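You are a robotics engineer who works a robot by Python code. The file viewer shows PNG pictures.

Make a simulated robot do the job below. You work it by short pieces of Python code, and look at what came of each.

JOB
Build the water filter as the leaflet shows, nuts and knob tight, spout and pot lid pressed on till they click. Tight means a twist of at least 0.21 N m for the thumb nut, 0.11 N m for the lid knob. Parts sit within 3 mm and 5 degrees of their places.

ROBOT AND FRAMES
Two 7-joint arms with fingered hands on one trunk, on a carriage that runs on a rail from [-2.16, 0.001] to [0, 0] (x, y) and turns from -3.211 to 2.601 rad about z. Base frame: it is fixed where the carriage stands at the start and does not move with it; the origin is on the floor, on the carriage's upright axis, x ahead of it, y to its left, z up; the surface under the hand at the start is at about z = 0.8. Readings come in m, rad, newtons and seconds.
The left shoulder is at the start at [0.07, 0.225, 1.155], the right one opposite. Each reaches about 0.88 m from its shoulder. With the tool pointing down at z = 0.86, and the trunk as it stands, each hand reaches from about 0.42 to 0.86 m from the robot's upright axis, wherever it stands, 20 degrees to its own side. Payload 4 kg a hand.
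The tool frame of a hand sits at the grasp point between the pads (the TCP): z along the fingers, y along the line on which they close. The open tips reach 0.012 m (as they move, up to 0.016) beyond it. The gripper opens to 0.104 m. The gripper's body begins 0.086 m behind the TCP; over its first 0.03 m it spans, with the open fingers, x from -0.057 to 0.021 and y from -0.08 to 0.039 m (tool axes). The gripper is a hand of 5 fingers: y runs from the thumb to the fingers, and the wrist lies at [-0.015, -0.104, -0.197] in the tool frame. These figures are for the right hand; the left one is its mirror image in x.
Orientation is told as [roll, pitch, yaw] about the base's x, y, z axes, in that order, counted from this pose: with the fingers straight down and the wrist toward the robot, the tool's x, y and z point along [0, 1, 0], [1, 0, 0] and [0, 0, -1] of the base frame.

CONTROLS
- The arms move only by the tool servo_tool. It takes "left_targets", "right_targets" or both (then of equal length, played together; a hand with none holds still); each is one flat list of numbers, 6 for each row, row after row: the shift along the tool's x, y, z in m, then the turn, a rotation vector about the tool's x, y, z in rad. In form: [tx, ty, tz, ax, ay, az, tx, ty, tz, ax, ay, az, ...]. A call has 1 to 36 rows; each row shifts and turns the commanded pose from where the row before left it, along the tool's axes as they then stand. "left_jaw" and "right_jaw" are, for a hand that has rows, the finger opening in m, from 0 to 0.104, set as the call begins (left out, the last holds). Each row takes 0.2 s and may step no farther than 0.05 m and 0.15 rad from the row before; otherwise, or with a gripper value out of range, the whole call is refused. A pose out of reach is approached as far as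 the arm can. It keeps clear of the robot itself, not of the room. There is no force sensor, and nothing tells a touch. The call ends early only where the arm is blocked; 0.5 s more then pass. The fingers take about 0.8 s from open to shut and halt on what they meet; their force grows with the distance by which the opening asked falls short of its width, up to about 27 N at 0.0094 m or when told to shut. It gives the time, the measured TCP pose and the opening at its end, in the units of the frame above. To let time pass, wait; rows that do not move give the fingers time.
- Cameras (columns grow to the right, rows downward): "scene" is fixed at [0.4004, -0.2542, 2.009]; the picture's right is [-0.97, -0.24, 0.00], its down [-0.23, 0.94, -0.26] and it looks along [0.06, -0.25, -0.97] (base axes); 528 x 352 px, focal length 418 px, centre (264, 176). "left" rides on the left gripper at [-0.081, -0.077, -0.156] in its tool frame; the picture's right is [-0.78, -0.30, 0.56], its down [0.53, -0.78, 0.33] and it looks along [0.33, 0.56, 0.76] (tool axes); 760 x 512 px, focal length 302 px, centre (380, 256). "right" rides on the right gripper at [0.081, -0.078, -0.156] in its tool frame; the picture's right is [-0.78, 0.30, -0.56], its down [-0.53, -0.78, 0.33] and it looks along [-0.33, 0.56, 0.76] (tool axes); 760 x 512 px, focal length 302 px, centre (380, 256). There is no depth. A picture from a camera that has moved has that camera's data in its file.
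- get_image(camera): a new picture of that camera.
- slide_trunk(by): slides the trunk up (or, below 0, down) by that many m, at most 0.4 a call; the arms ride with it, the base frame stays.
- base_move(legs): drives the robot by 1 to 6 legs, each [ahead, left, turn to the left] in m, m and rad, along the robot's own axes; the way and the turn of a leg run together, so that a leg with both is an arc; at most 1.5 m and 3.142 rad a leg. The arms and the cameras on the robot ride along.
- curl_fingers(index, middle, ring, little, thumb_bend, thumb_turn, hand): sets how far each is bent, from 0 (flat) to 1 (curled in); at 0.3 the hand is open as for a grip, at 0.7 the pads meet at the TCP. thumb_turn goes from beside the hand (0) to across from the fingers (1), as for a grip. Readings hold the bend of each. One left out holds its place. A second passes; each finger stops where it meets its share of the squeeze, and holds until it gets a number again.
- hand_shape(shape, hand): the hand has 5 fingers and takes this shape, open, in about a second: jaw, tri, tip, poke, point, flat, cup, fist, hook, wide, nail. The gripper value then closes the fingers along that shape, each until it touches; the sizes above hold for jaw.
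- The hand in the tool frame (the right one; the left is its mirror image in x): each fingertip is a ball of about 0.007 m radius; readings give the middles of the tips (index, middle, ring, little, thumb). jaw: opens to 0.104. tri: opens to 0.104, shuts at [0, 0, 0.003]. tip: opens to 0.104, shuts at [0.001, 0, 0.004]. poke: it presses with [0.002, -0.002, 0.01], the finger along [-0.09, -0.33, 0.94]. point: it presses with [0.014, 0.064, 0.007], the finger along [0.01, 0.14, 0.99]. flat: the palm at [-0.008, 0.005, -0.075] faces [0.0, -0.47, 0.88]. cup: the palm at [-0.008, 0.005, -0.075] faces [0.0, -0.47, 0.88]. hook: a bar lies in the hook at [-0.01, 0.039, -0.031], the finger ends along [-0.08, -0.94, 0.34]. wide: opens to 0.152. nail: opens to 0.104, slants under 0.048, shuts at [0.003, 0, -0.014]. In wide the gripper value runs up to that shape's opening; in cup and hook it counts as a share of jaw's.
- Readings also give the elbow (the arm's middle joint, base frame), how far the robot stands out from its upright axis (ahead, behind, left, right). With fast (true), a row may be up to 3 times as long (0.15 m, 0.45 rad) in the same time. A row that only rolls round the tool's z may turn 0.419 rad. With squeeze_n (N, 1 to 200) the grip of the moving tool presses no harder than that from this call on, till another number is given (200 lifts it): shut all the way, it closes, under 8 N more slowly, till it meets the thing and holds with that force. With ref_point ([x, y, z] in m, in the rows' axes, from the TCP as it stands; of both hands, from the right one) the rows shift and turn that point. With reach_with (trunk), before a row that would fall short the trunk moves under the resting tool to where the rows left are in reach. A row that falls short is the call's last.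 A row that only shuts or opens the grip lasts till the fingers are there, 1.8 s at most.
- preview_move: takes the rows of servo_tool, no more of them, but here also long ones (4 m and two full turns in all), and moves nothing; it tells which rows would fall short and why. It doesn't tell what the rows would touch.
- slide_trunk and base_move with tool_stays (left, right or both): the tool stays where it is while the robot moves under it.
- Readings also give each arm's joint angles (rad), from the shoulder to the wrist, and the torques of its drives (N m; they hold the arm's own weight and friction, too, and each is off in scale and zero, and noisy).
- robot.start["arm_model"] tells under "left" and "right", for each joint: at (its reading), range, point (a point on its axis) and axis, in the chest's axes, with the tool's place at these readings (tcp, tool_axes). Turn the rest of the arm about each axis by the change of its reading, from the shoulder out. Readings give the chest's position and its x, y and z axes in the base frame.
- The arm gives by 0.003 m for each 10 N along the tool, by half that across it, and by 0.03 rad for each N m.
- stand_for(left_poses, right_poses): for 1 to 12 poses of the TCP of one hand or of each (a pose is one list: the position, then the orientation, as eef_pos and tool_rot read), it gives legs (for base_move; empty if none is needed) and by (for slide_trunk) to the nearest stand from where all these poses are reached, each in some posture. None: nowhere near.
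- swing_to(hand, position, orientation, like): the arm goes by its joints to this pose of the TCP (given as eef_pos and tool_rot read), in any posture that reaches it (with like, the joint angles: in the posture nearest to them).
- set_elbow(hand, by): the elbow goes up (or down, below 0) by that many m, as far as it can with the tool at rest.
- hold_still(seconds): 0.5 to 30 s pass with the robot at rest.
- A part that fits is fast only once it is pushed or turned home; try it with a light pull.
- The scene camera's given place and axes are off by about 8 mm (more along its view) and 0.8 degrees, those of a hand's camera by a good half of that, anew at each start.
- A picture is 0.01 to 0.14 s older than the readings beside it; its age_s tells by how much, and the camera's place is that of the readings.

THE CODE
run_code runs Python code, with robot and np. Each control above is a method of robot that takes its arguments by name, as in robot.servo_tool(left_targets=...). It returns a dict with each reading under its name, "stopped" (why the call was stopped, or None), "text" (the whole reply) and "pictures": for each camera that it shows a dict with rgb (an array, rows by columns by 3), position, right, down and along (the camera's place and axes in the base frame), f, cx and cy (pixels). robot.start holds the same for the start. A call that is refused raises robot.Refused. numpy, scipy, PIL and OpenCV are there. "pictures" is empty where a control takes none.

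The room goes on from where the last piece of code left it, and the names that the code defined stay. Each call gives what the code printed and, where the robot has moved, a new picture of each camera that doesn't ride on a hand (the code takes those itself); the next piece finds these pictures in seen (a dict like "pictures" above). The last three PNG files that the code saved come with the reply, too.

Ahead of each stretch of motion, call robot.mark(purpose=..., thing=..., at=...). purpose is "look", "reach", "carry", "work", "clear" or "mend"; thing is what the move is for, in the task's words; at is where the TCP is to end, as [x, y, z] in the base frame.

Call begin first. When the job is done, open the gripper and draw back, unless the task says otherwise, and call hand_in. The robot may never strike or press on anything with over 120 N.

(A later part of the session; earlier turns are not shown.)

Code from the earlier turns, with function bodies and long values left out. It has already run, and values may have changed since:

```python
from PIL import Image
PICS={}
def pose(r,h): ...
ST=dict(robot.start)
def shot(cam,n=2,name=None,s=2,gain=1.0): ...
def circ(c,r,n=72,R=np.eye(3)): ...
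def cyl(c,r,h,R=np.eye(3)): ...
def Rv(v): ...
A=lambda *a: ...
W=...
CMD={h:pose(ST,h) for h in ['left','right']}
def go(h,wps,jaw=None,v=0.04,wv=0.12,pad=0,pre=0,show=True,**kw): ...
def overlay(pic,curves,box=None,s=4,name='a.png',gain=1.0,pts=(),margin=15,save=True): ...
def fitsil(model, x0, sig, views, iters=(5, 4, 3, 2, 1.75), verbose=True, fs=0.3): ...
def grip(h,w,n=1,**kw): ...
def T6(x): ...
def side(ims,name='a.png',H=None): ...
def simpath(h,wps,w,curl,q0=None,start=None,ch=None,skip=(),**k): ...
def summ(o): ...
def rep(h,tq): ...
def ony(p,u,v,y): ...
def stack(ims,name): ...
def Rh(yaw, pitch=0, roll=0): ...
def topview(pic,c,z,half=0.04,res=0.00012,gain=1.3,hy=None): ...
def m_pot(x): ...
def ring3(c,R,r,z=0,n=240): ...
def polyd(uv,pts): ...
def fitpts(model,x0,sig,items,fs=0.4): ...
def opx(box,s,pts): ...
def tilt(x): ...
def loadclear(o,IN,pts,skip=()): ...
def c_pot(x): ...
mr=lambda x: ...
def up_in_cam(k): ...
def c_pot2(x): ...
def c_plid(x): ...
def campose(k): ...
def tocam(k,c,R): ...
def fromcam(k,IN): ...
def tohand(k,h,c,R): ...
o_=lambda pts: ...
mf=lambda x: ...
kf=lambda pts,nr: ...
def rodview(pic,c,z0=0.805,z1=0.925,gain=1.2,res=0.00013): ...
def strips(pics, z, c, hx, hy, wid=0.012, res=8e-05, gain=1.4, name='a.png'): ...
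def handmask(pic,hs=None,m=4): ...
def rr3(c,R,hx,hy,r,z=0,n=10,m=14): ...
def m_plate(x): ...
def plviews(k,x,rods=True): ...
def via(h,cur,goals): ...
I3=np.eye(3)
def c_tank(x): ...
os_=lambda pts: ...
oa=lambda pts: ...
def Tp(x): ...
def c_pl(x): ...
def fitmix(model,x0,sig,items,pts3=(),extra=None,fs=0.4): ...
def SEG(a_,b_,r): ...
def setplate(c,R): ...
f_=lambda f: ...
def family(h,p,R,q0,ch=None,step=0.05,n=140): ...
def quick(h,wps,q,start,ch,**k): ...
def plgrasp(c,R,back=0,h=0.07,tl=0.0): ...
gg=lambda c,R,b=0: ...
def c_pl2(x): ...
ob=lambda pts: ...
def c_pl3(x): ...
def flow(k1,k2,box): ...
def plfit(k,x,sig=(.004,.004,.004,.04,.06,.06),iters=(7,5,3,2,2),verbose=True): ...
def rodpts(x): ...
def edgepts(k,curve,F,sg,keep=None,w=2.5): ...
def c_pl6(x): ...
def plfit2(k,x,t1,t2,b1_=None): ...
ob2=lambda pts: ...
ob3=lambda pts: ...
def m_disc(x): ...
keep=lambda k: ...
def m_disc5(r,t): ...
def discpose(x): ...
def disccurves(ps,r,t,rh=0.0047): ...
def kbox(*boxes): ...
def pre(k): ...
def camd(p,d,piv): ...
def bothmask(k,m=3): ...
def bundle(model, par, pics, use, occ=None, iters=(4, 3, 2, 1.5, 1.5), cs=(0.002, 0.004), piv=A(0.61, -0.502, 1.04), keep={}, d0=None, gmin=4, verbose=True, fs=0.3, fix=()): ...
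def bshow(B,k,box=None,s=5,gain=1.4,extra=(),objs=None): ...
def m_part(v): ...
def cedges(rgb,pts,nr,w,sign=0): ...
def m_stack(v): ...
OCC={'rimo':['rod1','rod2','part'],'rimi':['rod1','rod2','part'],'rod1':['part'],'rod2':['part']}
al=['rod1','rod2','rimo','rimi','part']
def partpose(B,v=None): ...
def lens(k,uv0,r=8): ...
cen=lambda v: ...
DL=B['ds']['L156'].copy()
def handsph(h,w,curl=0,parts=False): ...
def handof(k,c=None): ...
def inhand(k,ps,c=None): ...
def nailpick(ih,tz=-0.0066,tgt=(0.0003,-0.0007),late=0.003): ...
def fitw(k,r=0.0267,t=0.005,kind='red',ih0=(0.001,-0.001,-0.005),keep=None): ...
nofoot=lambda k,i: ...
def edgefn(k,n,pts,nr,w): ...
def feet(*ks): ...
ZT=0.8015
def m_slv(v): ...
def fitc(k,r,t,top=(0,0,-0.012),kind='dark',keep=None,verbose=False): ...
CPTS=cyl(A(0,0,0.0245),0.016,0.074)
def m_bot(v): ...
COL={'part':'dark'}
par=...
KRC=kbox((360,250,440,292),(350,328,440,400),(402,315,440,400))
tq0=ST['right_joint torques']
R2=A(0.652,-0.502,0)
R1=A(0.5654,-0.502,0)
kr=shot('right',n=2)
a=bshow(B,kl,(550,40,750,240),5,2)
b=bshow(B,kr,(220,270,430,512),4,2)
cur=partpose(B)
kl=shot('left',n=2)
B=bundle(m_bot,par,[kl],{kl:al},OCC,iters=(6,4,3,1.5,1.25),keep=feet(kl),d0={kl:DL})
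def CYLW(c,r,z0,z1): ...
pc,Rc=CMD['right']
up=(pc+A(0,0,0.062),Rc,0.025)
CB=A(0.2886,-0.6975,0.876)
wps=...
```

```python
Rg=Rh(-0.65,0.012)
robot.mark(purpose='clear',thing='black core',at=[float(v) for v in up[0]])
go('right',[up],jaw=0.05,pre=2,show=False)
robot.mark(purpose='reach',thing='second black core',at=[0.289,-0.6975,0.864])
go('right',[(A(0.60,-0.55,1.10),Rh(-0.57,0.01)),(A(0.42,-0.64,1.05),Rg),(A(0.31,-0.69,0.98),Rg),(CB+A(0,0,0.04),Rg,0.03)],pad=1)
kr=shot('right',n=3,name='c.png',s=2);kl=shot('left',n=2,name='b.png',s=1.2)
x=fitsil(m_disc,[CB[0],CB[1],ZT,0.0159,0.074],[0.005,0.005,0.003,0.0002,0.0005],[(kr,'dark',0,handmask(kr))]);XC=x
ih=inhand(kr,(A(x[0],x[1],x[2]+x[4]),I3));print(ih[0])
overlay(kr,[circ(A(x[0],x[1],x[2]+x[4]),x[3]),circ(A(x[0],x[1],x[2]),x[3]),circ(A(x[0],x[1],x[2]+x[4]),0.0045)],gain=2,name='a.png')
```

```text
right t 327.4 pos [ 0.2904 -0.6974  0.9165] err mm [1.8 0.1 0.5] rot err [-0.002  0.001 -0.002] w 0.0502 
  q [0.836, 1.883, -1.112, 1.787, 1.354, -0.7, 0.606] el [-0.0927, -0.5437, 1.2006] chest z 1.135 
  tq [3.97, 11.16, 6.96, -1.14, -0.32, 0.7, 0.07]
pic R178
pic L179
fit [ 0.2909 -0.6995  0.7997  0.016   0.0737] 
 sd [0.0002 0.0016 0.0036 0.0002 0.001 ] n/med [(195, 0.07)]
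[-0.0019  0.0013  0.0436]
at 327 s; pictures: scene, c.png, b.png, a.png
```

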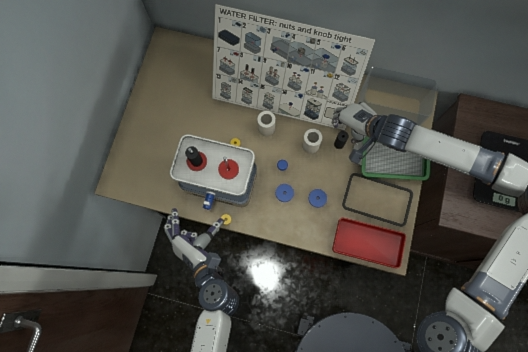

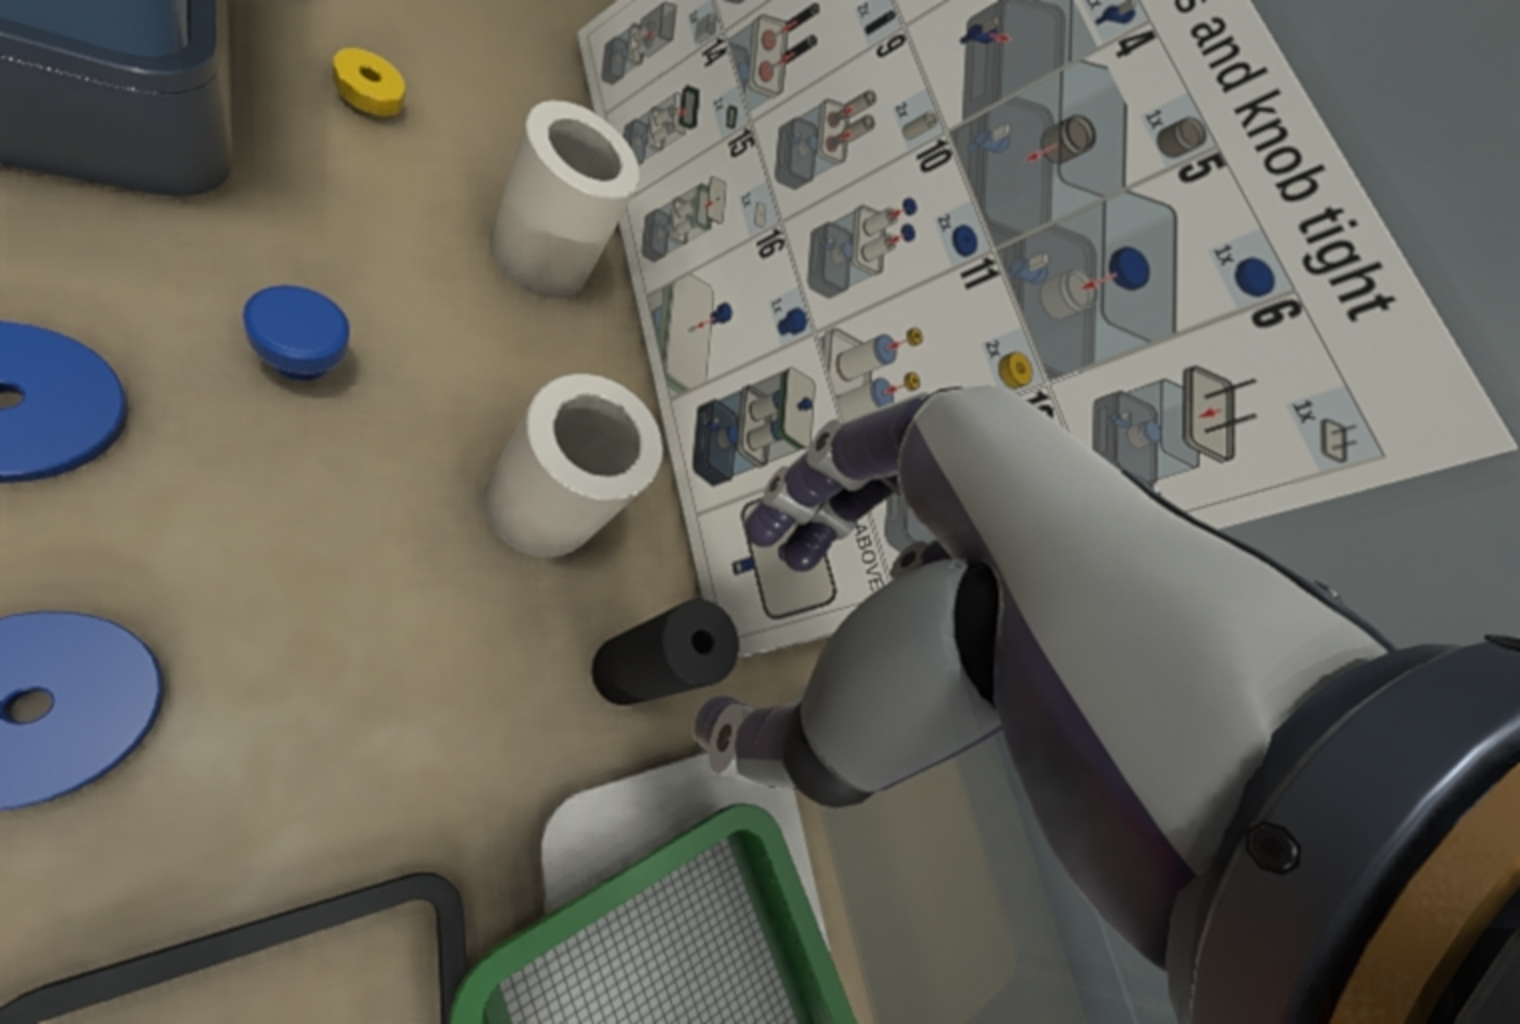

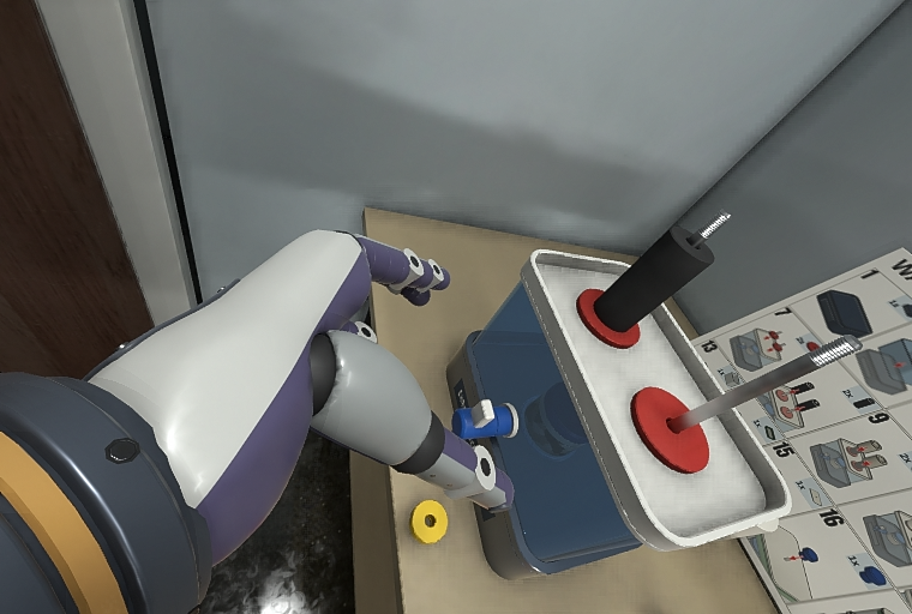

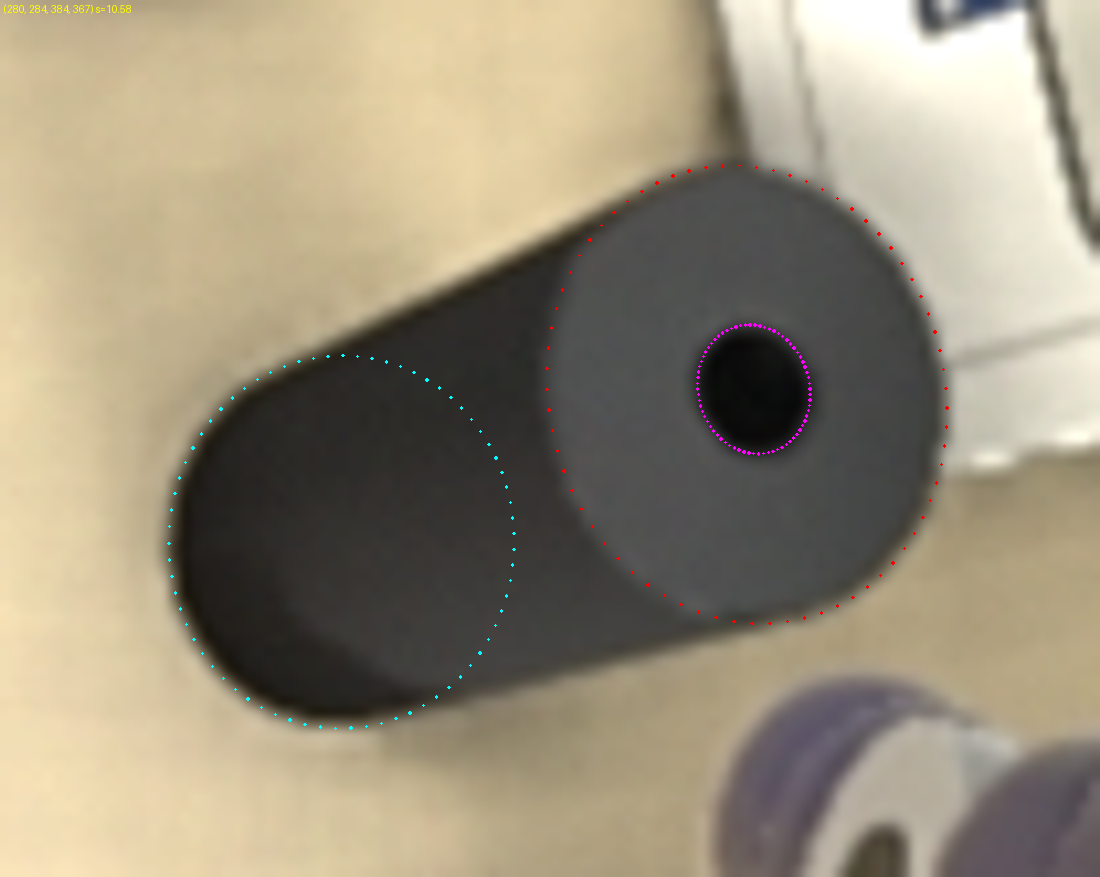

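```python
pc,Rc=CMD['right'];tq0=ST['right_joint torques']
g=pc+Rc@A(-0.0015,0.0018,0.042)-A(0,0,0.012)
go('right',[(g+A(0,0,0.03),Rc,0.024),(g,Rc,0.015)],show=False)
grip('right',0.0,squeeze_n=10,show=False)
robot.mark(purpose='carry',thing='second black core',at=[0.5654,-0.502,1.03])
Rg=Rh(-0.6,0.005)
w1=[(g+A(0,0,0.02),Rc,0.01),(g+A(0.004,0.008,0.10),Rc,0.03)]
w2=[(A(0.37,-0.635,1.05),Rg),(A(0.48,-0.56,1.135),Rg),(A(0.55,-0.512,1.145),Rg,0.03),(A(0.5638,-0.5023,1.137),Rg,0.01)]
o=simpath('right',w1+w2,0.03,2,skip=('coreB',));summ(o);print(loadclear(o,(A(0,-0.002,0),I3),CPTS,skip=('table','coreB')))
go('right',w1,show=False);k1=shot('right',n=2);x=fitc(k1,0.0159,0.074);print(ST['right_gripper_width'])
if abs(x[2]-(pose(ST,'right')[0][2]-0.024))<0.005 and min(t[5] for t in o)[0]>10:
    go('right',w2,pad=1);del W['coreB']
    kr=shot('right',n=3);kl=shot('left',n=3);x=fitc(kr,0.0159,0.074)
    par=dict(x=(0.5655,0.003),y=(-0.502,0.003),z=(1.0745,0.003),a=(0,0.04),b=(0,0.04),r=(0.016,0.0001),t=(0.0745,0.0003),ri=(0.0045,0.0003))
    def m_bot2(v):
        o=m_bot(v);o['c2']=cyl(R2+A(0,0,0.9675+0.0372),0.016,0.0745);return o
    OCC2={k:v_+['c2'] for k,v_ in OCC.items() if k!='rod1'};OCC2['rod1']=['part']
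    B=bundle(m_bot2,par,[kl,kr],{kl:al,kr:al+['hole']},OCC2,iters=(6,4,3,1.5,1.25),keep={(kr,'part'):KRC,**feet(kl,kr)},nomask=[(kr,'part'),(kr,'hole'),(kl,'part')],d0={kl:DL})
    a=bshow(B,kl,(600,190,760,380),5,2);b=bshow(B,kr,(210,200,430,460),4,1.6)
    side([a,b],'a.png',900)
```

```text
tips [[0.0089, 0.0183, 0.0041], [-0.0092, 0.019, 0.0039], [-0.0251, -0.0068, -0.0568], [-0.0362, -0.008, -0.0639], [-0.0001, -0.0213, 0.0036]] [0.61, 0.61, 0.96, 0.98, 0.59, 1.0]
n 18 min clear (32, 'index', 'slvB') maxerr 0.0 max dq 0.21 q4max 1.81 end q [ 1.57  0.84 -0.93  1.39  0.93 -1.74  0.71] el [ 0.22 -0.52  1.15] min el z 1.1
(10, 'rod1', 16)
pic R180
R180 [ 0.2947 -0.6915  0.9356  0.0394  0.0143] top in hand [-0.0014  0.001  -0.0106] [-0.023  0.048 -0.999]
0.0249
right t 334.9 pos [ 0.5664 -0.5021  1.137 ] err mm [2.6 0.2 0. ] rot err [-0.001  0.001 -0.006] w 0.025 
  q [1.47, 0.761, -0.738, 1.377, 0.787, -1.813, 0.642] el [0.2312, -0.503, 1.1238] chest z 1.1363 
  tq [17.52, 2.09, 4.85, 3.02, -0.34, 0.8, 0.02]
pic R181
pic L182
R181 [ 0.5654 -0.5027  1.111   0.0723  0.0331] top in hand [-0.0036  0.0029 -0.0111] [-0.042  0.074 -0.996]
x=0.5655±0.0001  y=-0.5021±0.0005  z=1.0737±0.0002  a=0.0123±0.0085  b=0.0154±0.0036  r=0.0159±0.0001  t=0.0741±0.0005  ri=0.0045±0.0002
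{'L182': [0.2, 0.6, -0.7, 2.2, -0.0, -1.7], 'R181': [1.1, -1.8, -0.5, 2.0, 2.9, -3.0]} [('L182', 'rod1', 180, 0.13), ('L182', 'rod2', 36, 0.19), ('L182', 'rimo', 140, 0.13), ('L182', 'rimi', 155, 0.3), ('L182', 'part', 37, 0.08), ('R181', 'rod1', 19, 0.31), ('R181', 'rimo', 183, 0.18), ('R181', 'rimi', 182, 0.2), ('R181', 'part', 87, 0.06), ('R181', 'hole', 23, 0.23)]
at 335 s; pictures: scene, a.png
```

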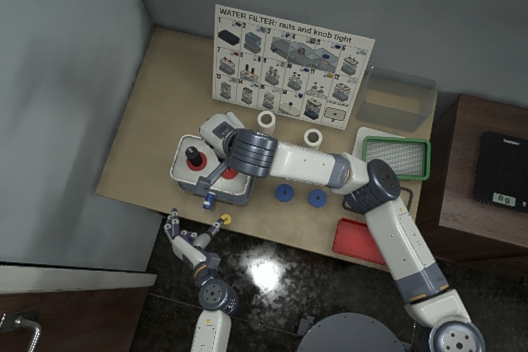

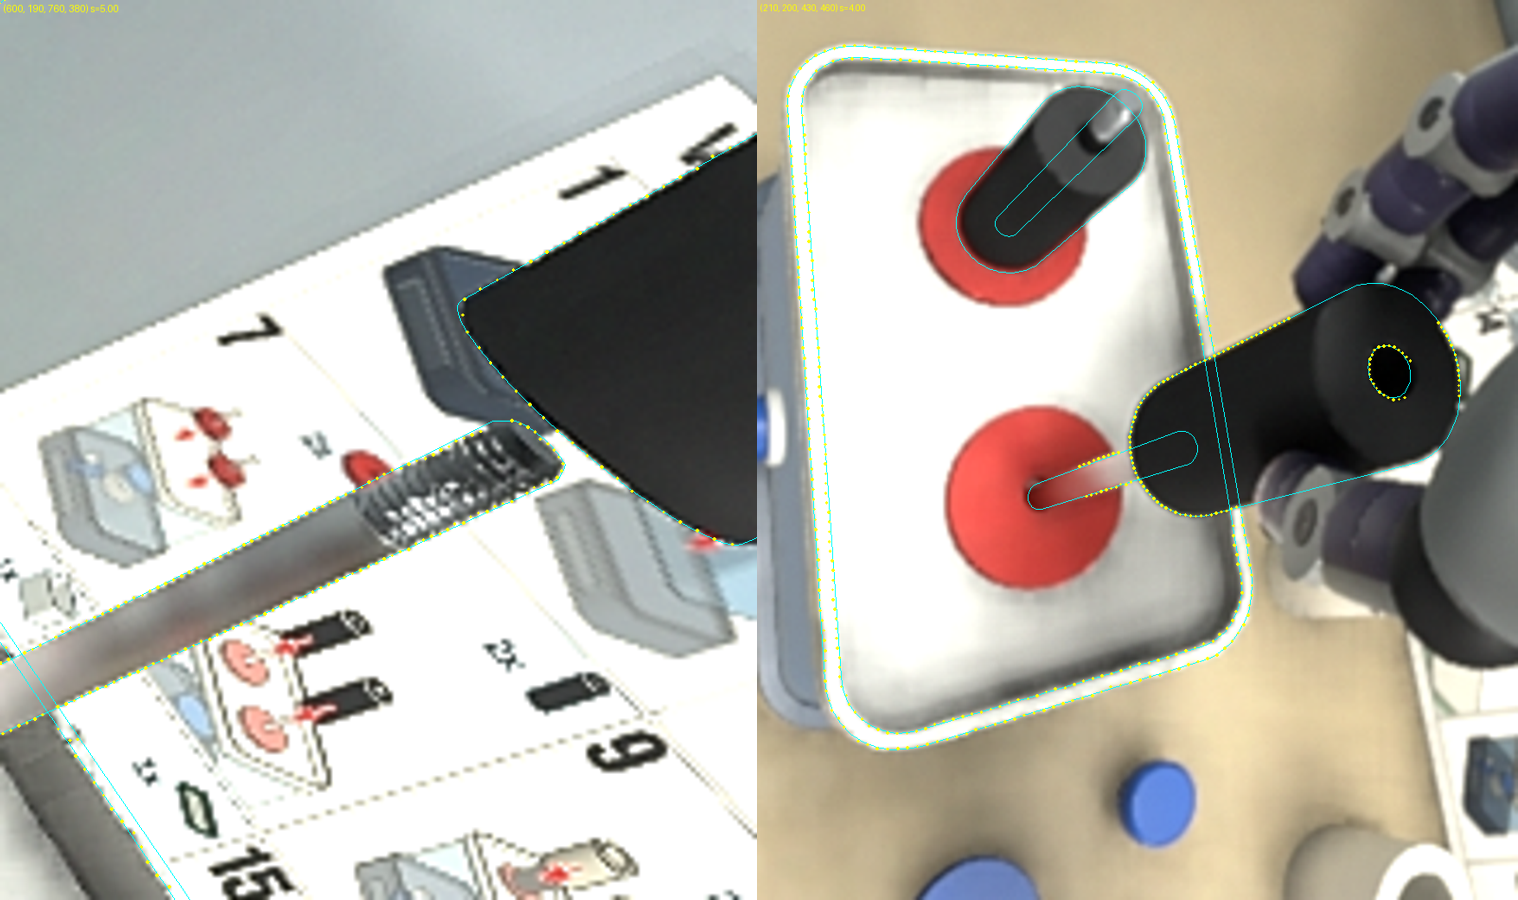

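```python
cur=partpose(B);tq0=ST['right_joint torques']
wps=via('right',cur,[(R1+A(0,0,1.071),I3,0.003),(R1+A(0,0,1.057),I3,0.004),(R1+A(0,0,0.98),I3,0.013),(R1+A(0,0,0.9672),I3,0.006)])
go('right',wps[:2],show=False);rep('right',tq0)
k1=shot('right',n=2);fl=flow(kr,k1,(315,295,405,350));print(fl)
if np.abs(fl[0]).max()<1.5 and (pose(ST,'right')[0]-CMD['right'][0])[2]<0.003:
    go('right',wps[2:],pad=1,show=False);rep('right',tq0)
kl=shot('left',n=2,name='b.png',s=1.5)
```

```text
pos [ 0.5652 -0.5015  1.1198] err [ 2.5 -0.1 -0.5] rot [ 0.004  0.004 -0.005] F [-0.2  0.7  1.2] w 0.025
pic R183
(array([ 0.5 , -0.33]), 0.94)
pos [ 0.5648 -0.5027  1.032 ] err [ 2.1 -1.3  1.5] rot [ 0.004  0.004 -0.005] F [3.  1.9 3.8] w 0.025
pic L184
at 338 s; pictures: scene, b.png
```

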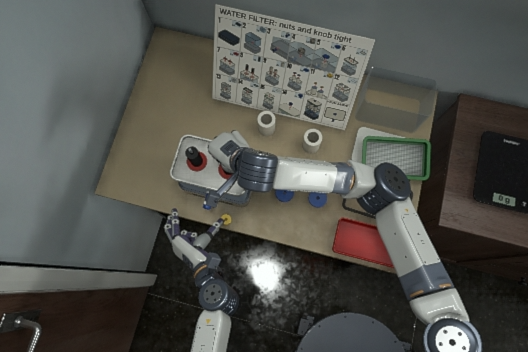

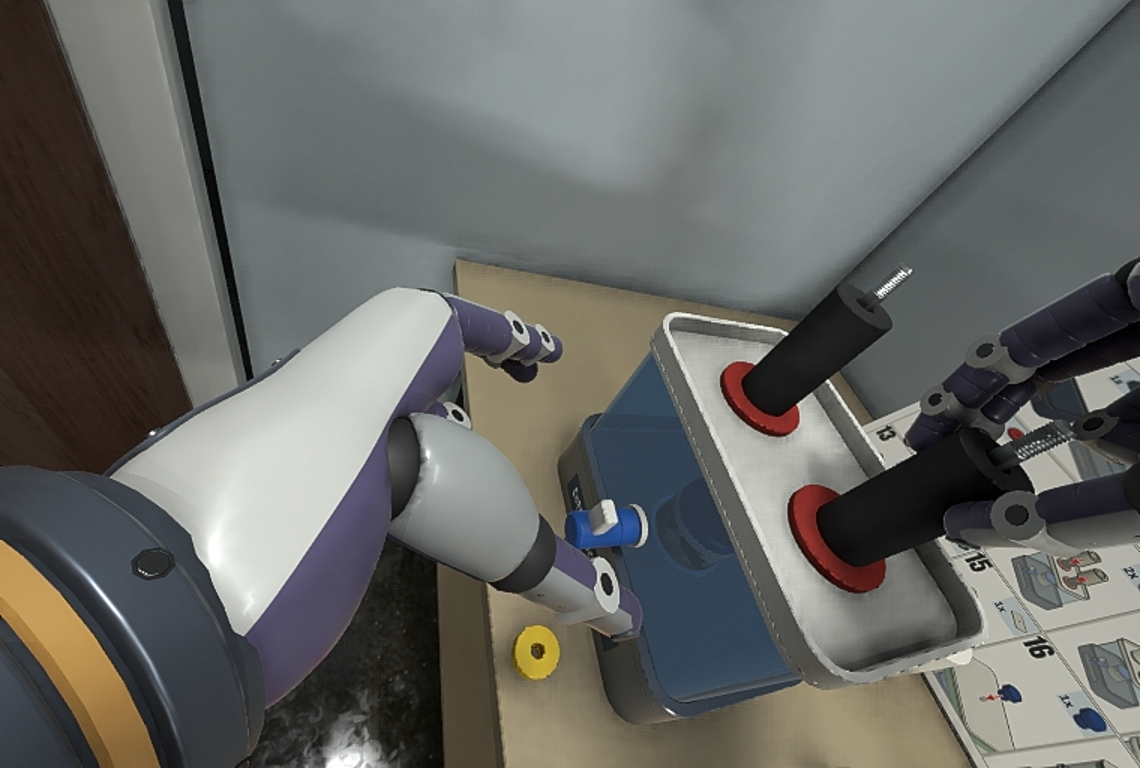

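```python
W['core1']=CYLW(R1,0.016,0.9675,1.042)
pc,Rc=CMD['right'];up=(pc+A(0.001,0,0.062),Rc,0.025);SA=A(0.517,-0.6935,0.876);Rg=Rh(-0.6,0.012)
wps=[(A(0.55,-0.57,1.095),Rg),(A(0.525,-0.67,1.02),Rg),(SA+A(-0.0015,0,0.04),Rg,0.035)]
o=simpath('right',[up]+wps+[(SA+A(0,0,-0.012),Rg)],0.07,2,skip=('slvA',));summ(o);print([t[5] for t in o])
robot.mark(purpose='clear',thing='second black core',at=[float(v) for v in up[0]])
go('right',[up],jaw=0.05,pre=2,show=False)
robot.mark(purpose='reach',thing='white sleeve',at=[0.517,-0.6935,0.864])
go('right',wps,jaw=0.07,pad=1)
kr=shot('right',n=3,name='c.png',s=1.5)
def fitslv(k,c):
    global COL
    COL={}
    Bs=bundle(m_slv,dict(x=(c[0],0.004),y=(c[1],0.004),z0=(ZT,0.002),t=(0.0745,0.0005),r=(0.0258,0.0003),ri=(0.0169,0.0003)),[k],{k:['part','top','hole']},iters=(7,5,3,2,1.5),fix=[k])
    v=Bs['v'];ih=inhand(k,(A(v['x'],v['y'],v['z0']+v['t']),I3));print(ih[0]);bshow(Bs,k,objs=['part']).save('a.png');return ih[0]
ih=fitslv(kr,SA)
```

```text
n 15 min clear (18, 'index', 'core1') maxerr 0.0 max dq 0.08 q4max 1.55 end q [ 0.92  1.08 -0.77  1.16  0.97 -1.03  0.42] el [ 0.11 -0.55  1.04] min el z 1.045
[(18, 'index', 'core1'), (29, 'index', 'core1'), (36, 'index', 'rod1'), (39, 'thumb', 'rod1'), (60, 'thumb', 'rod1'), (72, 'thumb', 'core1'), (81, 'thumb', 'plate'), (80, 'thumb', 'plate'), (91, 'thumb', 'plate'), (89, 'thumb', 'plate'), (86, 'cam', 'rod1'), (78, 'middle', 'leaflet'), (60, 'middle', 'leaflet'), (47, 'middle', 'leaflet'), (33, 'cam', 'plate')]
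right t 343.3 pos [ 0.5166 -0.6935  0.9158] err mm [ 1.1  0.  -0.2] rot err [-0.001 -0.003 -0.005] w 0.0705 
  q [0.974, 1.065, -0.672, 1.18, 0.937, -1.166, 0.379] el [0.1213, -0.5507, 1.0516] chest z 1.1373 
  tq [14.58, 8.38, 5.68, 3.7, -0.27, 0.8, 0.08]
pic R185
x=0.5145±0.0002  y=-0.6931±0.0011  z0=0.8011±0.0024  t=0.0741±0.0007  r=0.0261±0.0003  ri=0.0169±0.0002
{'R185': [0.0, 0.0, 0.0, 0.0, 0.0, 0.0]} [('R185', 'part', 163, 0.14), ('R185', 'top', 133, 0.1), ('R185', 'hole', 91, 0.19)]
[-0.0015 -0.0011  0.041 ]
at 343 s; pictures: scene, c.png, a.png
```

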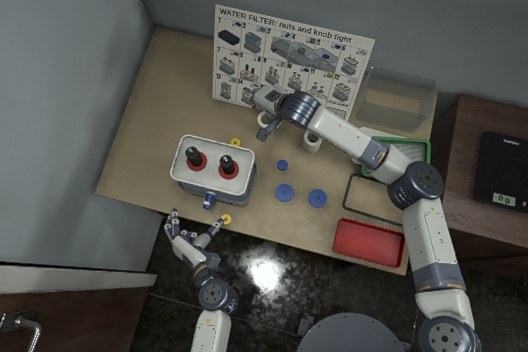

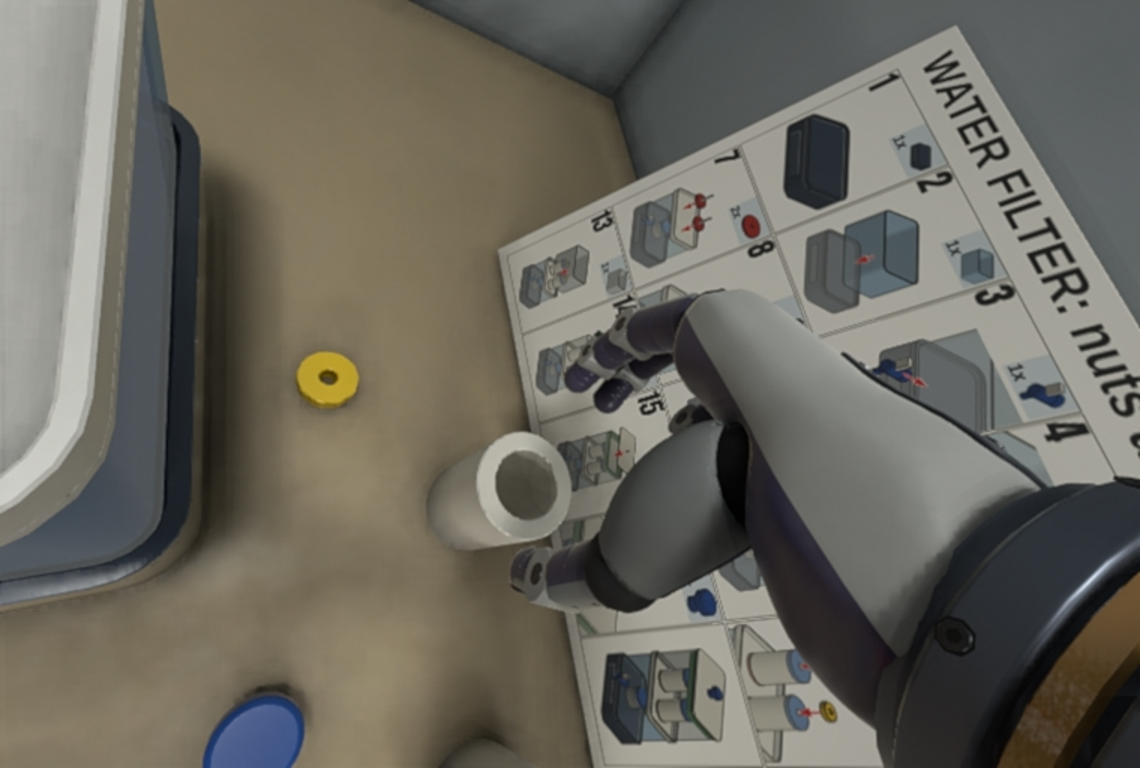

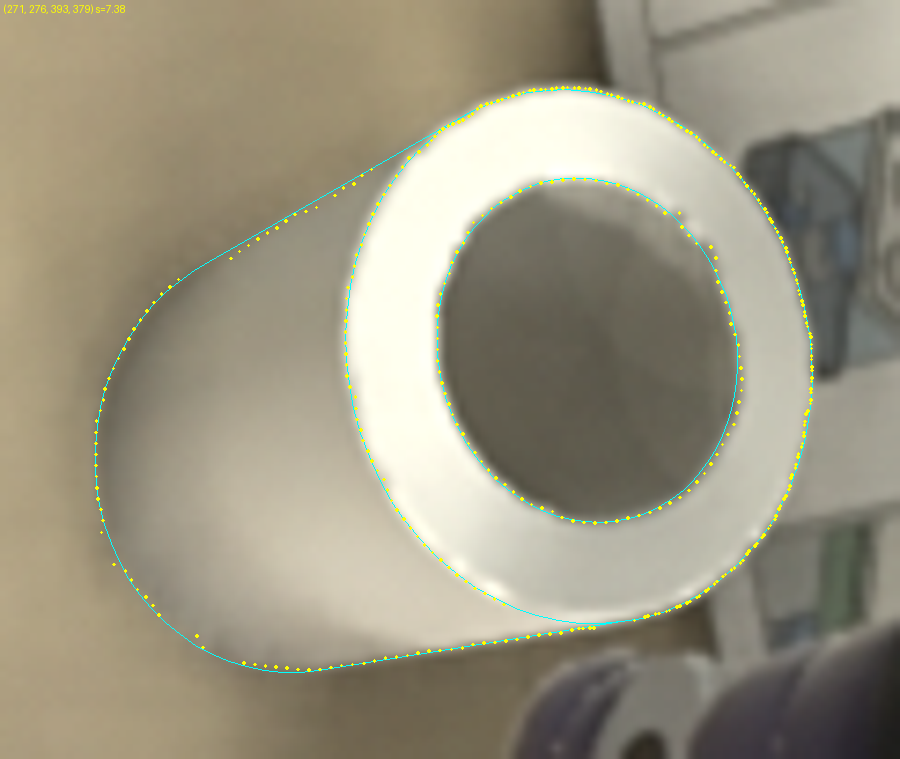

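```python
def m_slv5(v):
    R=Rv(A(v['a'],v['b'],0));c=A(v['x'],v['y'],v['z']);return dict(part=cyl(c+R[:,2]*v['t']/2,v['r'],v['t'],R),top=circ(c+R[:,2]*v['t'],v['r'],R=R),hole=circ(c+R[:,2]*v['t'],v['ri'],R=R))
KRS=kbox((372,240,440,279),(345,340,440,400),(414,300,440,400))
def heldslv(k,name=None):
    p,R=handof(k);c=p+R@A(0,-0.001,0.062)
    Bs=bundle(m_slv5,dict(x=(c[0],0.003),y=(c[1],0.003),z=(c[2],0.003),a=(0,0.04),b=(0,0.04),t=(0.0745,0),r=(0.026,0),ri=(0.0169,0)),[k],{k:['part','top','hole']},iters=(5,3,2,1.5),fix=[k],keep={(k,'part'):KRS,(k,'top'):KRS},nomask=[(k,'part'),(k,'top'),(k,'hole')])
    ps=partpose(Bs);ih=inhand(k,ps);print('bottom in hand',ih[0],ih[1][:,2].round(3))
    if name:bshow(Bs,k,objs=['part']).save(name)
    return ih
pc,Rc=CMD['right'];tq0=ST['right_joint torques']
g=pc+Rc@A(-0.0015,-0.0003,0.041)-A(0,0,0.012)
go('right',[(g+A(0,0,0.03),Rc,0.024),(g,Rc,0.015)],show=False)
grip('right',0.0,squeeze_n=12,show=False)
robot.mark(purpose='carry',thing='white sleeve',at=[0.652,-0.502,1.03])
Rg=Rh(-0.55,0.005)
w1=[(g+A(0,0,0.02),Rc,0.01),(g+A(0.006,0.008,0.10),Rc,0.03)]
w2=[(A(0.575,-0.64,1.07),Rg),(A(0.63,-0.57,1.14),Rg),(A(0.6505,-0.503,1.147),Rg,0.025),(A(0.6505,-0.5023,1.112),Rg,0.014)]
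SPTS=np.vstack([cyl(A(0,0,0.025),0.026,0.0745),cyl(A(0,0,0.025),0.017,0.0745)])
o=simpath('right',w1+w2,0.05,2,skip=('slvA',));summ(o);print(loadclear(o,(A(0,-0.001,0),I3),SPTS,skip=('table','slvA','core2')))
go('right',w1,show=False);k1=shot('right',n=2);ih=heldslv(k1,'a.png');print(ST['right_gripper_width'])
```

```text
tips [[0.0087, 0.0292, 0.0046], [-0.0084, 0.0283, 0.0039], [-0.0246, -0.0069, -0.0571], [-0.0364, -0.0072, -0.063], [0.001, -0.0323, 0.003]] [0.53, 0.54, 0.96, 0.97, 0.52, 1.0]
n 18 min clear (41, 'index', 'rod2') maxerr 0.0 max dq 0.08 q4max 1.2 end q [ 1.53  0.58 -0.8   1.01  0.72 -1.6   0.51] el [ 0.28 -0.46  1.14] min el z 1.038
(11, 'rod2', 16)
pic R186
x=0.5194±0.0002  y=-0.6818±0.0004  z=0.9017±0.0009  a=0.0260±0.0095  b=0.0037±0.0050
{'R186': [0.0, -0.0, -0.0, -0.0, -0.0, 0.0]} [('R186', 'part', 63, 0.22), ('R186', 'hole', 25, 0.32)]
bottom in hand [ 0.0029 -0.004   0.0607] [-0.019  0.032 -0.999]
0.042
at 348 s; pictures: scene, a.png
```

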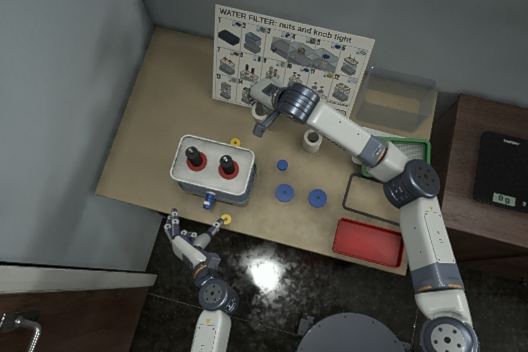

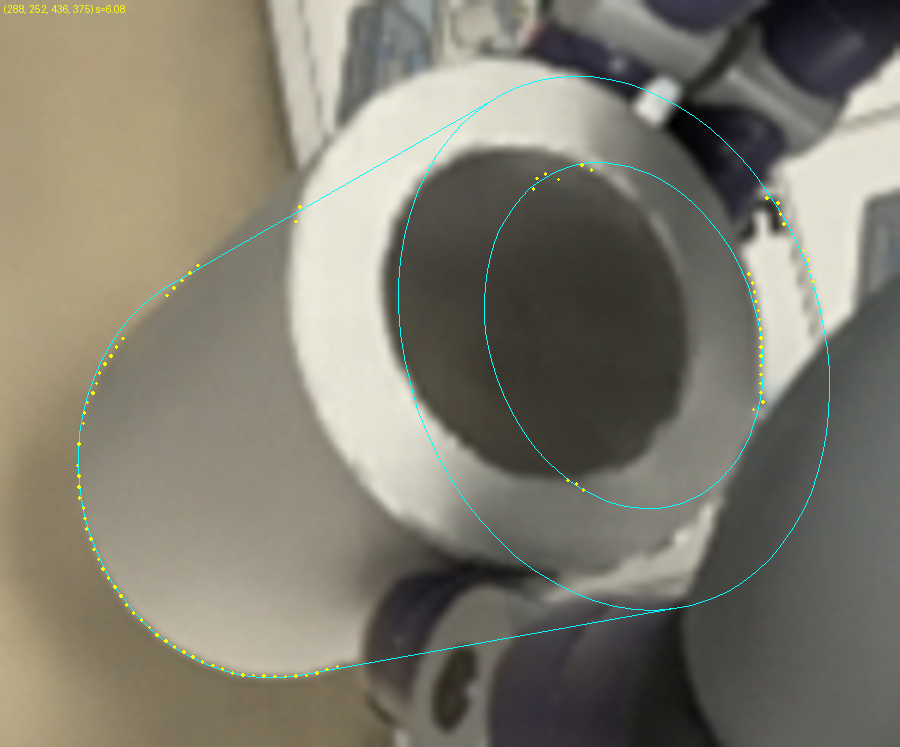

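```python
k2=shot('right',n=3,name='c.png');print(ST['right_fingertips'],ST['right_bend'])
res=[]
def heldslv(k,name=None,c0=(0,-0.001,0.062),ab=(0,0),it=(5,3,2,1.5),**kw):
    p,R=handof(k);c=p+R@A(*c0)
    Bs=bundle(m_slv5,dict(x=(c[0],0.005),y=(c[1],0.005),z=(c[2],0.005),a=(ab[0],0.1),b=(ab[1],0.1),t=(0.0745,0),r=(0.026,0),ri=(0.0169,0)),[k],{k:['part','top','hole']},iters=it,fix=[k],keep={(k,'part'):KRS,(k,'top'):KRS},nomask=[(k,'part'),(k,'top'),(k,'hole')],**kw)
    ps=partpose(Bs);ih=inhand(k,ps);print('bottom in hand',ih[0],'top',ih[0]+ih[1][:,2]*0.0745,ih[1][:,2].round(3))
    if name:bshow(Bs,k,objs=['part']).save(name)
    return ih
topc=lambda v:A(v['x'],v['y'],v['z'])+Rv(A(v['a'],v['b'],0))[:,2]*v['t']
ih=heldslv(k2,'a.png',c0=(0.005,0.0,0.066),ab=(-0.03,0.03),it=(9,7,5,3,2,1.5),pp=[(k2,topc,(376.5,303.3),3)])
```

```text
pic R187
[[0.0087, 0.0292, 0.0046], [-0.0088, 0.0248, 0.0031], [-0.0253, -0.0053, -0.0657], [-0.0366, -0.0055, -0.0709], [-0.0003, -0.0303, 0.0031]] [0.53, 0.57, 1.0, 1.0, 0.54, 1.0]
x=0.5191±0.0001  y=-0.6848±0.0002  z=0.8962±0.0002  a=-0.0911±0.0018  b=0.0635±0.0018
{'R187': [0.0, 0.0, 0.0, 0.0, -0.0, 0.0]} [('R187', 'part', 133, 0.14), ('R187', 'top', 90, 0.17), ('R187', 'hole', 108, 0.24)]
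bottom in hand [ 0.0003 -0.0026  0.0661] top [ 0.0085 -0.0015 -0.0079] [ 0.111  0.014 -0.994]
at 348 s; pictures: c.png, a.png
```

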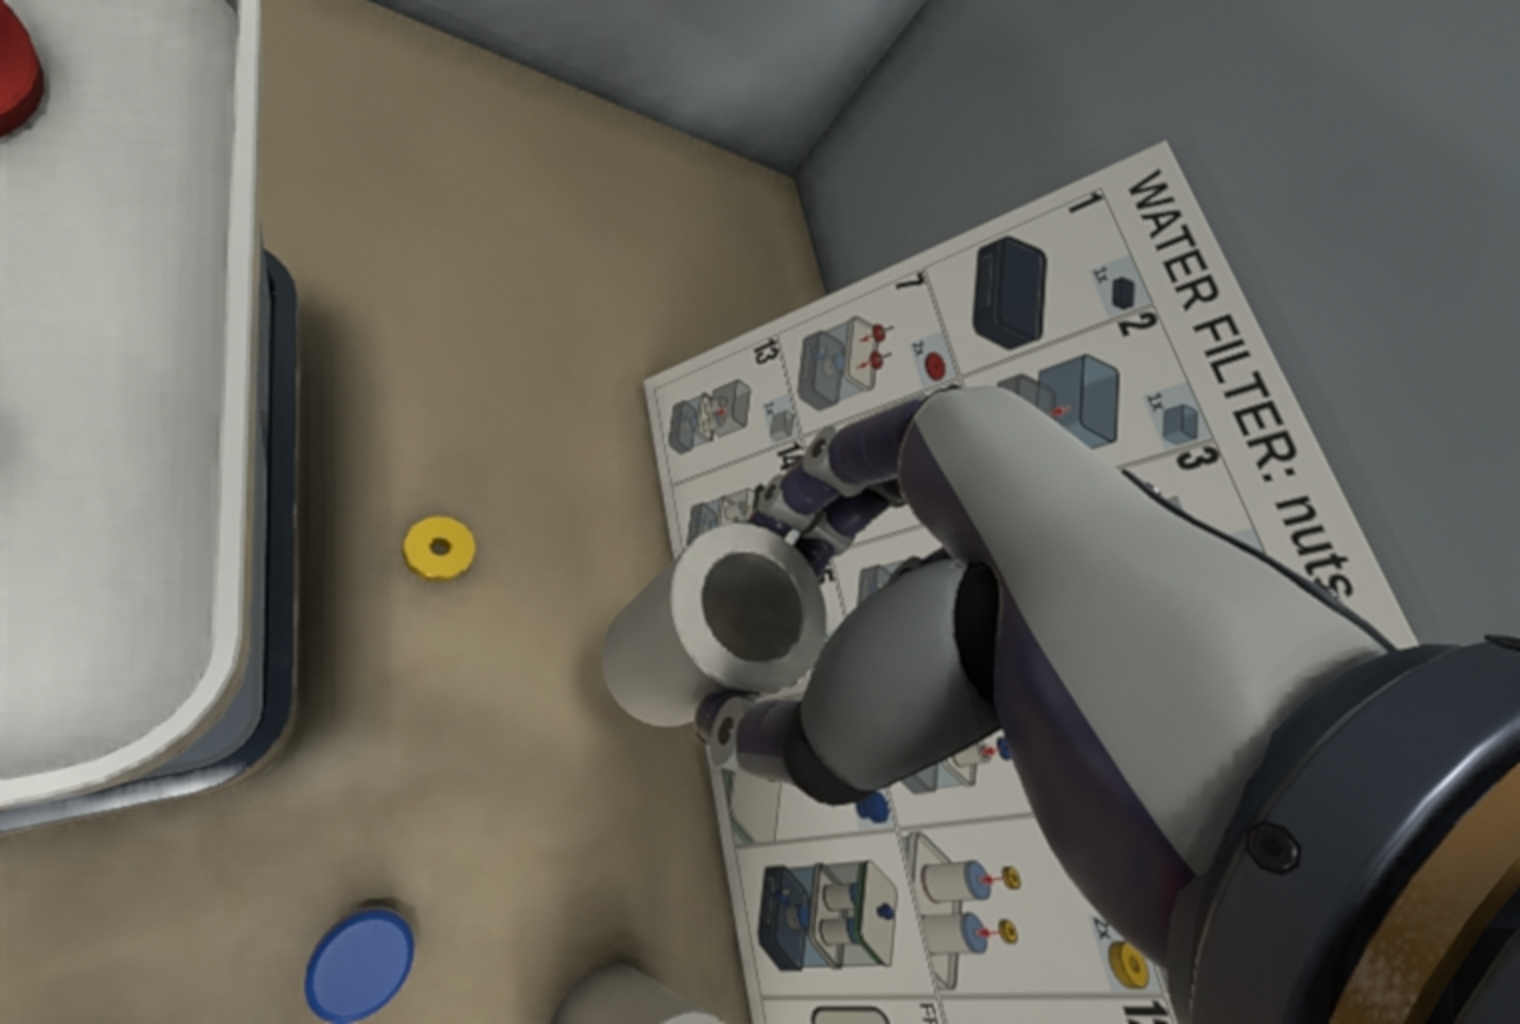

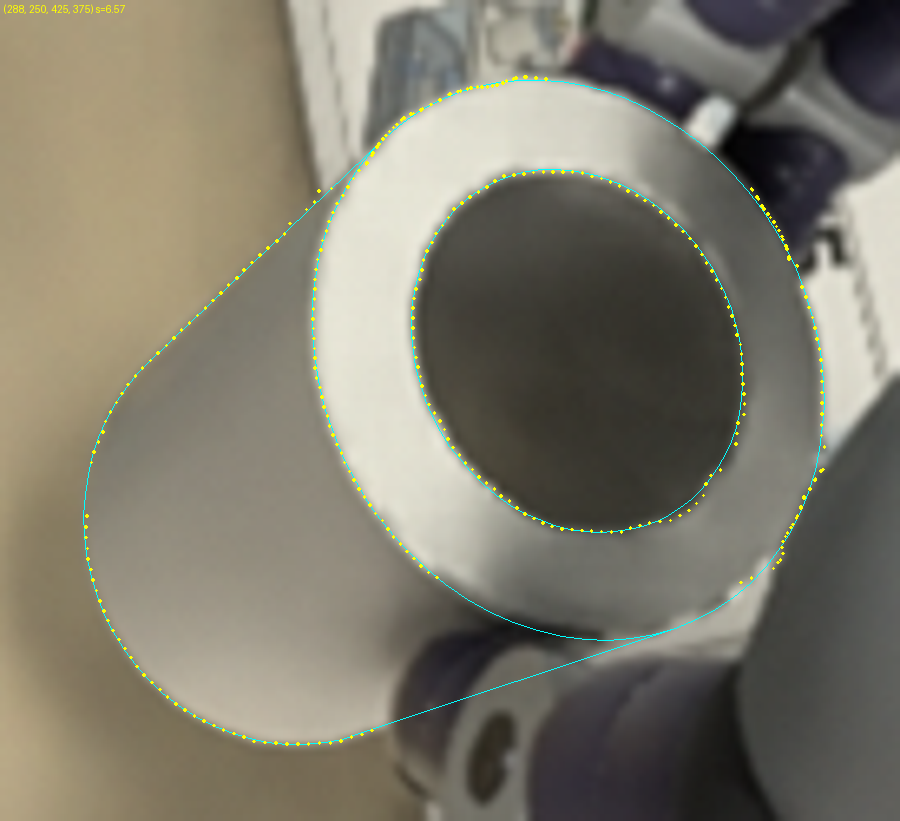

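```python
print(flow(k1,k2,(335,260,410,345)))
r=robot.get_image(camera='right');print(r['text'][:400]);print(ST['time_s'])
print({k:v for k,v in r['pictures']['right'].items() if k!='rgb'})
d=np.abs(PICS[k1]['rgb'].astype(float)-PICS[k2]['rgb']).mean(-1)
Image.fromarray(np.clip(d*10,0,255).astype(np.uint8)).crop((280,200,520,420)).resize((960,880)).save('a.png')
```

```text
(array([0., 0.]), 1.0)
taken
348.0
{'position': array([ 0.5004, -0.5736,  1.1169]), 'right': array([-0.2036, -0.8024,  0.5609]), 'down': array([-0.9394, -0.0013, -0.3429]), 'along': array([ 0.2759, -0.5967, -0.7536]), 'f': 301.9, 'cx': 380.0, 'cy': 256.0, 'age_s': 0.041}
at 348 s; pictures: a.png
```

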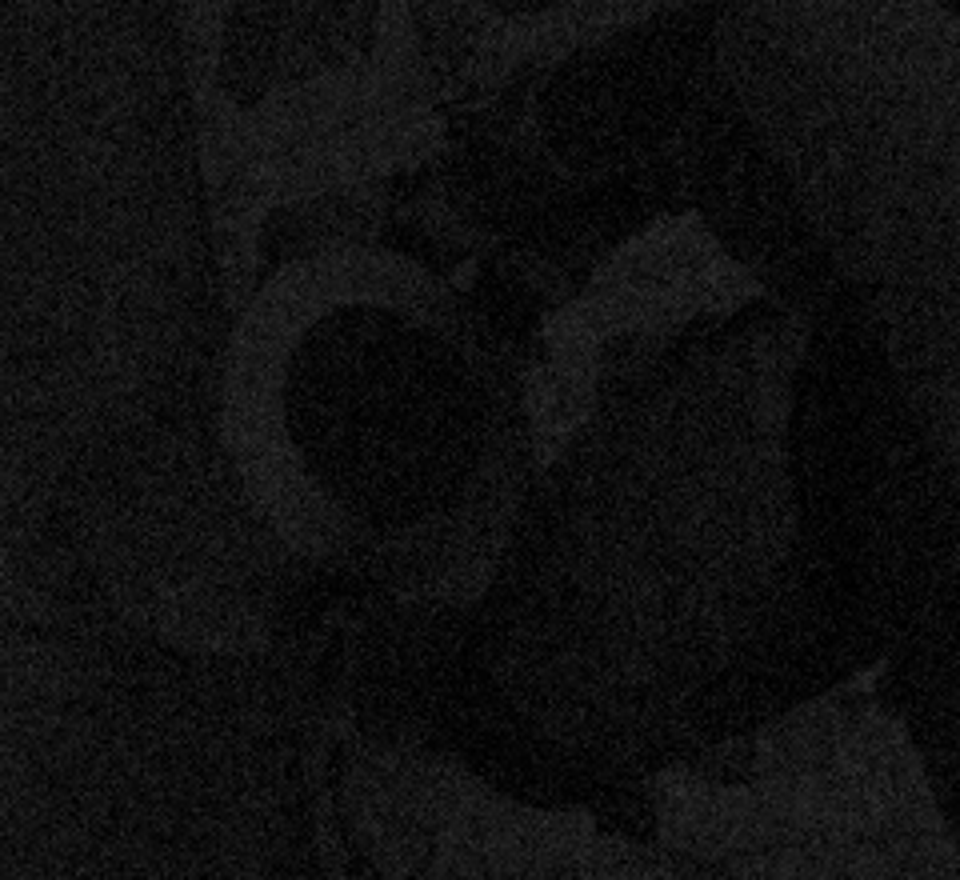

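```python
grip('right',0.0,squeeze_n=6,show=False);print(ST['time_s'],ST['right_gripper_width'])
k3=shot('right',n=2);print(flow(k2,k3,(335,260,410,345)))
ih=heldslv(k3,'a.png',c0=(0.0003,-0.0026,0.066),ab=(-0.09,0.063),it=(7,5,3,2,1.5))
```

```text
tips [[0.0087, 0.0292, 0.0046], [-0.009, 0.0258, 0.004], [-0.0253, -0.0053, -0.0657], [-0.0366, -0.0055, -0.0709], [-0.0003, -0.0303, 0.0031]] [0.52, 0.56, 1.0, 1.0, 0.53, 1.0]
348.7 0.0416
pic R188
(array([ 0.17, -0.5 ]), 0.99)
x=0.5207±0.0001  y=-0.6833±0.0002  z=0.8964±0.0002  a=-0.0669±0.0017  b=0.0454±0.0019
{'R188': [-0.0, -0.0, -0.0, 0.0, 0.0, 0.0]} [('R188', 'part', 132, 0.15), ('R188', 'top', 87, 0.17), ('R188', 'hole', 108, 0.27)]
bottom in hand [ 0.0024 -0.0023  0.0664] top [ 0.0084 -0.0013 -0.0079] [ 0.081  0.014 -0.997]
at 349 s; pictures: scene, a.png
```

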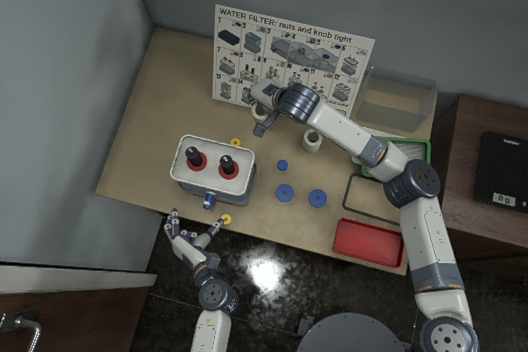

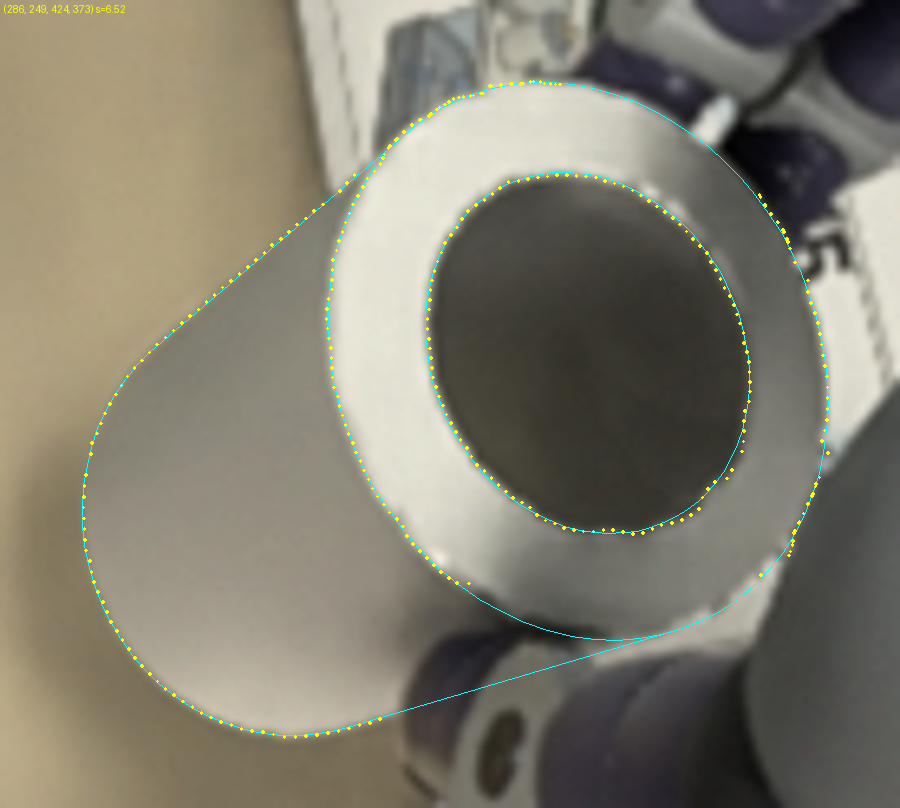

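```python
Rg=Rh(-0.55,0.008);t=R2-Rg@A(0.0055,-0.0015,0)+A(-0.0015,0,0)
w2=[(A(0.572,-0.645,1.075),Rg),(A(0.625,-0.575,1.145),Rg),(A(t[0],t[1]-0.001,1.151),Rg,0.025),(A(t[0],t[1],1.117),Rg,0.012)]
go('right',w2,pad=1);del W['slvA']
kr=shot('right',n=3,name='c.png',s=1.5);kl=shot('left',n=3,name='b.png',s=1.5)
ih=heldslv(kr,'a.png',c0=(0.005,-0.0023,0.066),ab=(-0.03,0.02),it=(7,5,3,2,1.5))
```

```text
right t 351.8 pos [ 0.6494 -0.5091  1.1164] err mm [ 0.5 -1.6 -0.6] rot err [0.001 0.002 0.001] w 0.0413 
  q [1.545, 0.574, -0.799, 0.977, 0.717, -1.595, 0.482] el [0.2781, -0.4602, 1.1435] chest z 1.1371 
  tq [20.71, 0.31, 4.04, 4.12, -0.25, 0.97, 0.0]
pic R189
pic L190
x=0.6501±0.0002  y=-0.5043±0.0001  z=1.0492±0.0003  a=-0.0502±0.0016  b=0.0399±0.0022
{'R189': [0.0, 0.0, 0.0, 0.0, -0.0, -0.0]} [('R189', 'part', 133, 0.15), ('R189', 'top', 85, 0.18), ('R189', 'hole', 105, 0.32)]
bottom in hand [ 0.0037 -0.0026  0.0663] top [ 0.0084 -0.0015 -0.008 ] [ 0.063  0.015 -0.998]
at 352 s; pictures: scene, c.png, b.png, a.png
```

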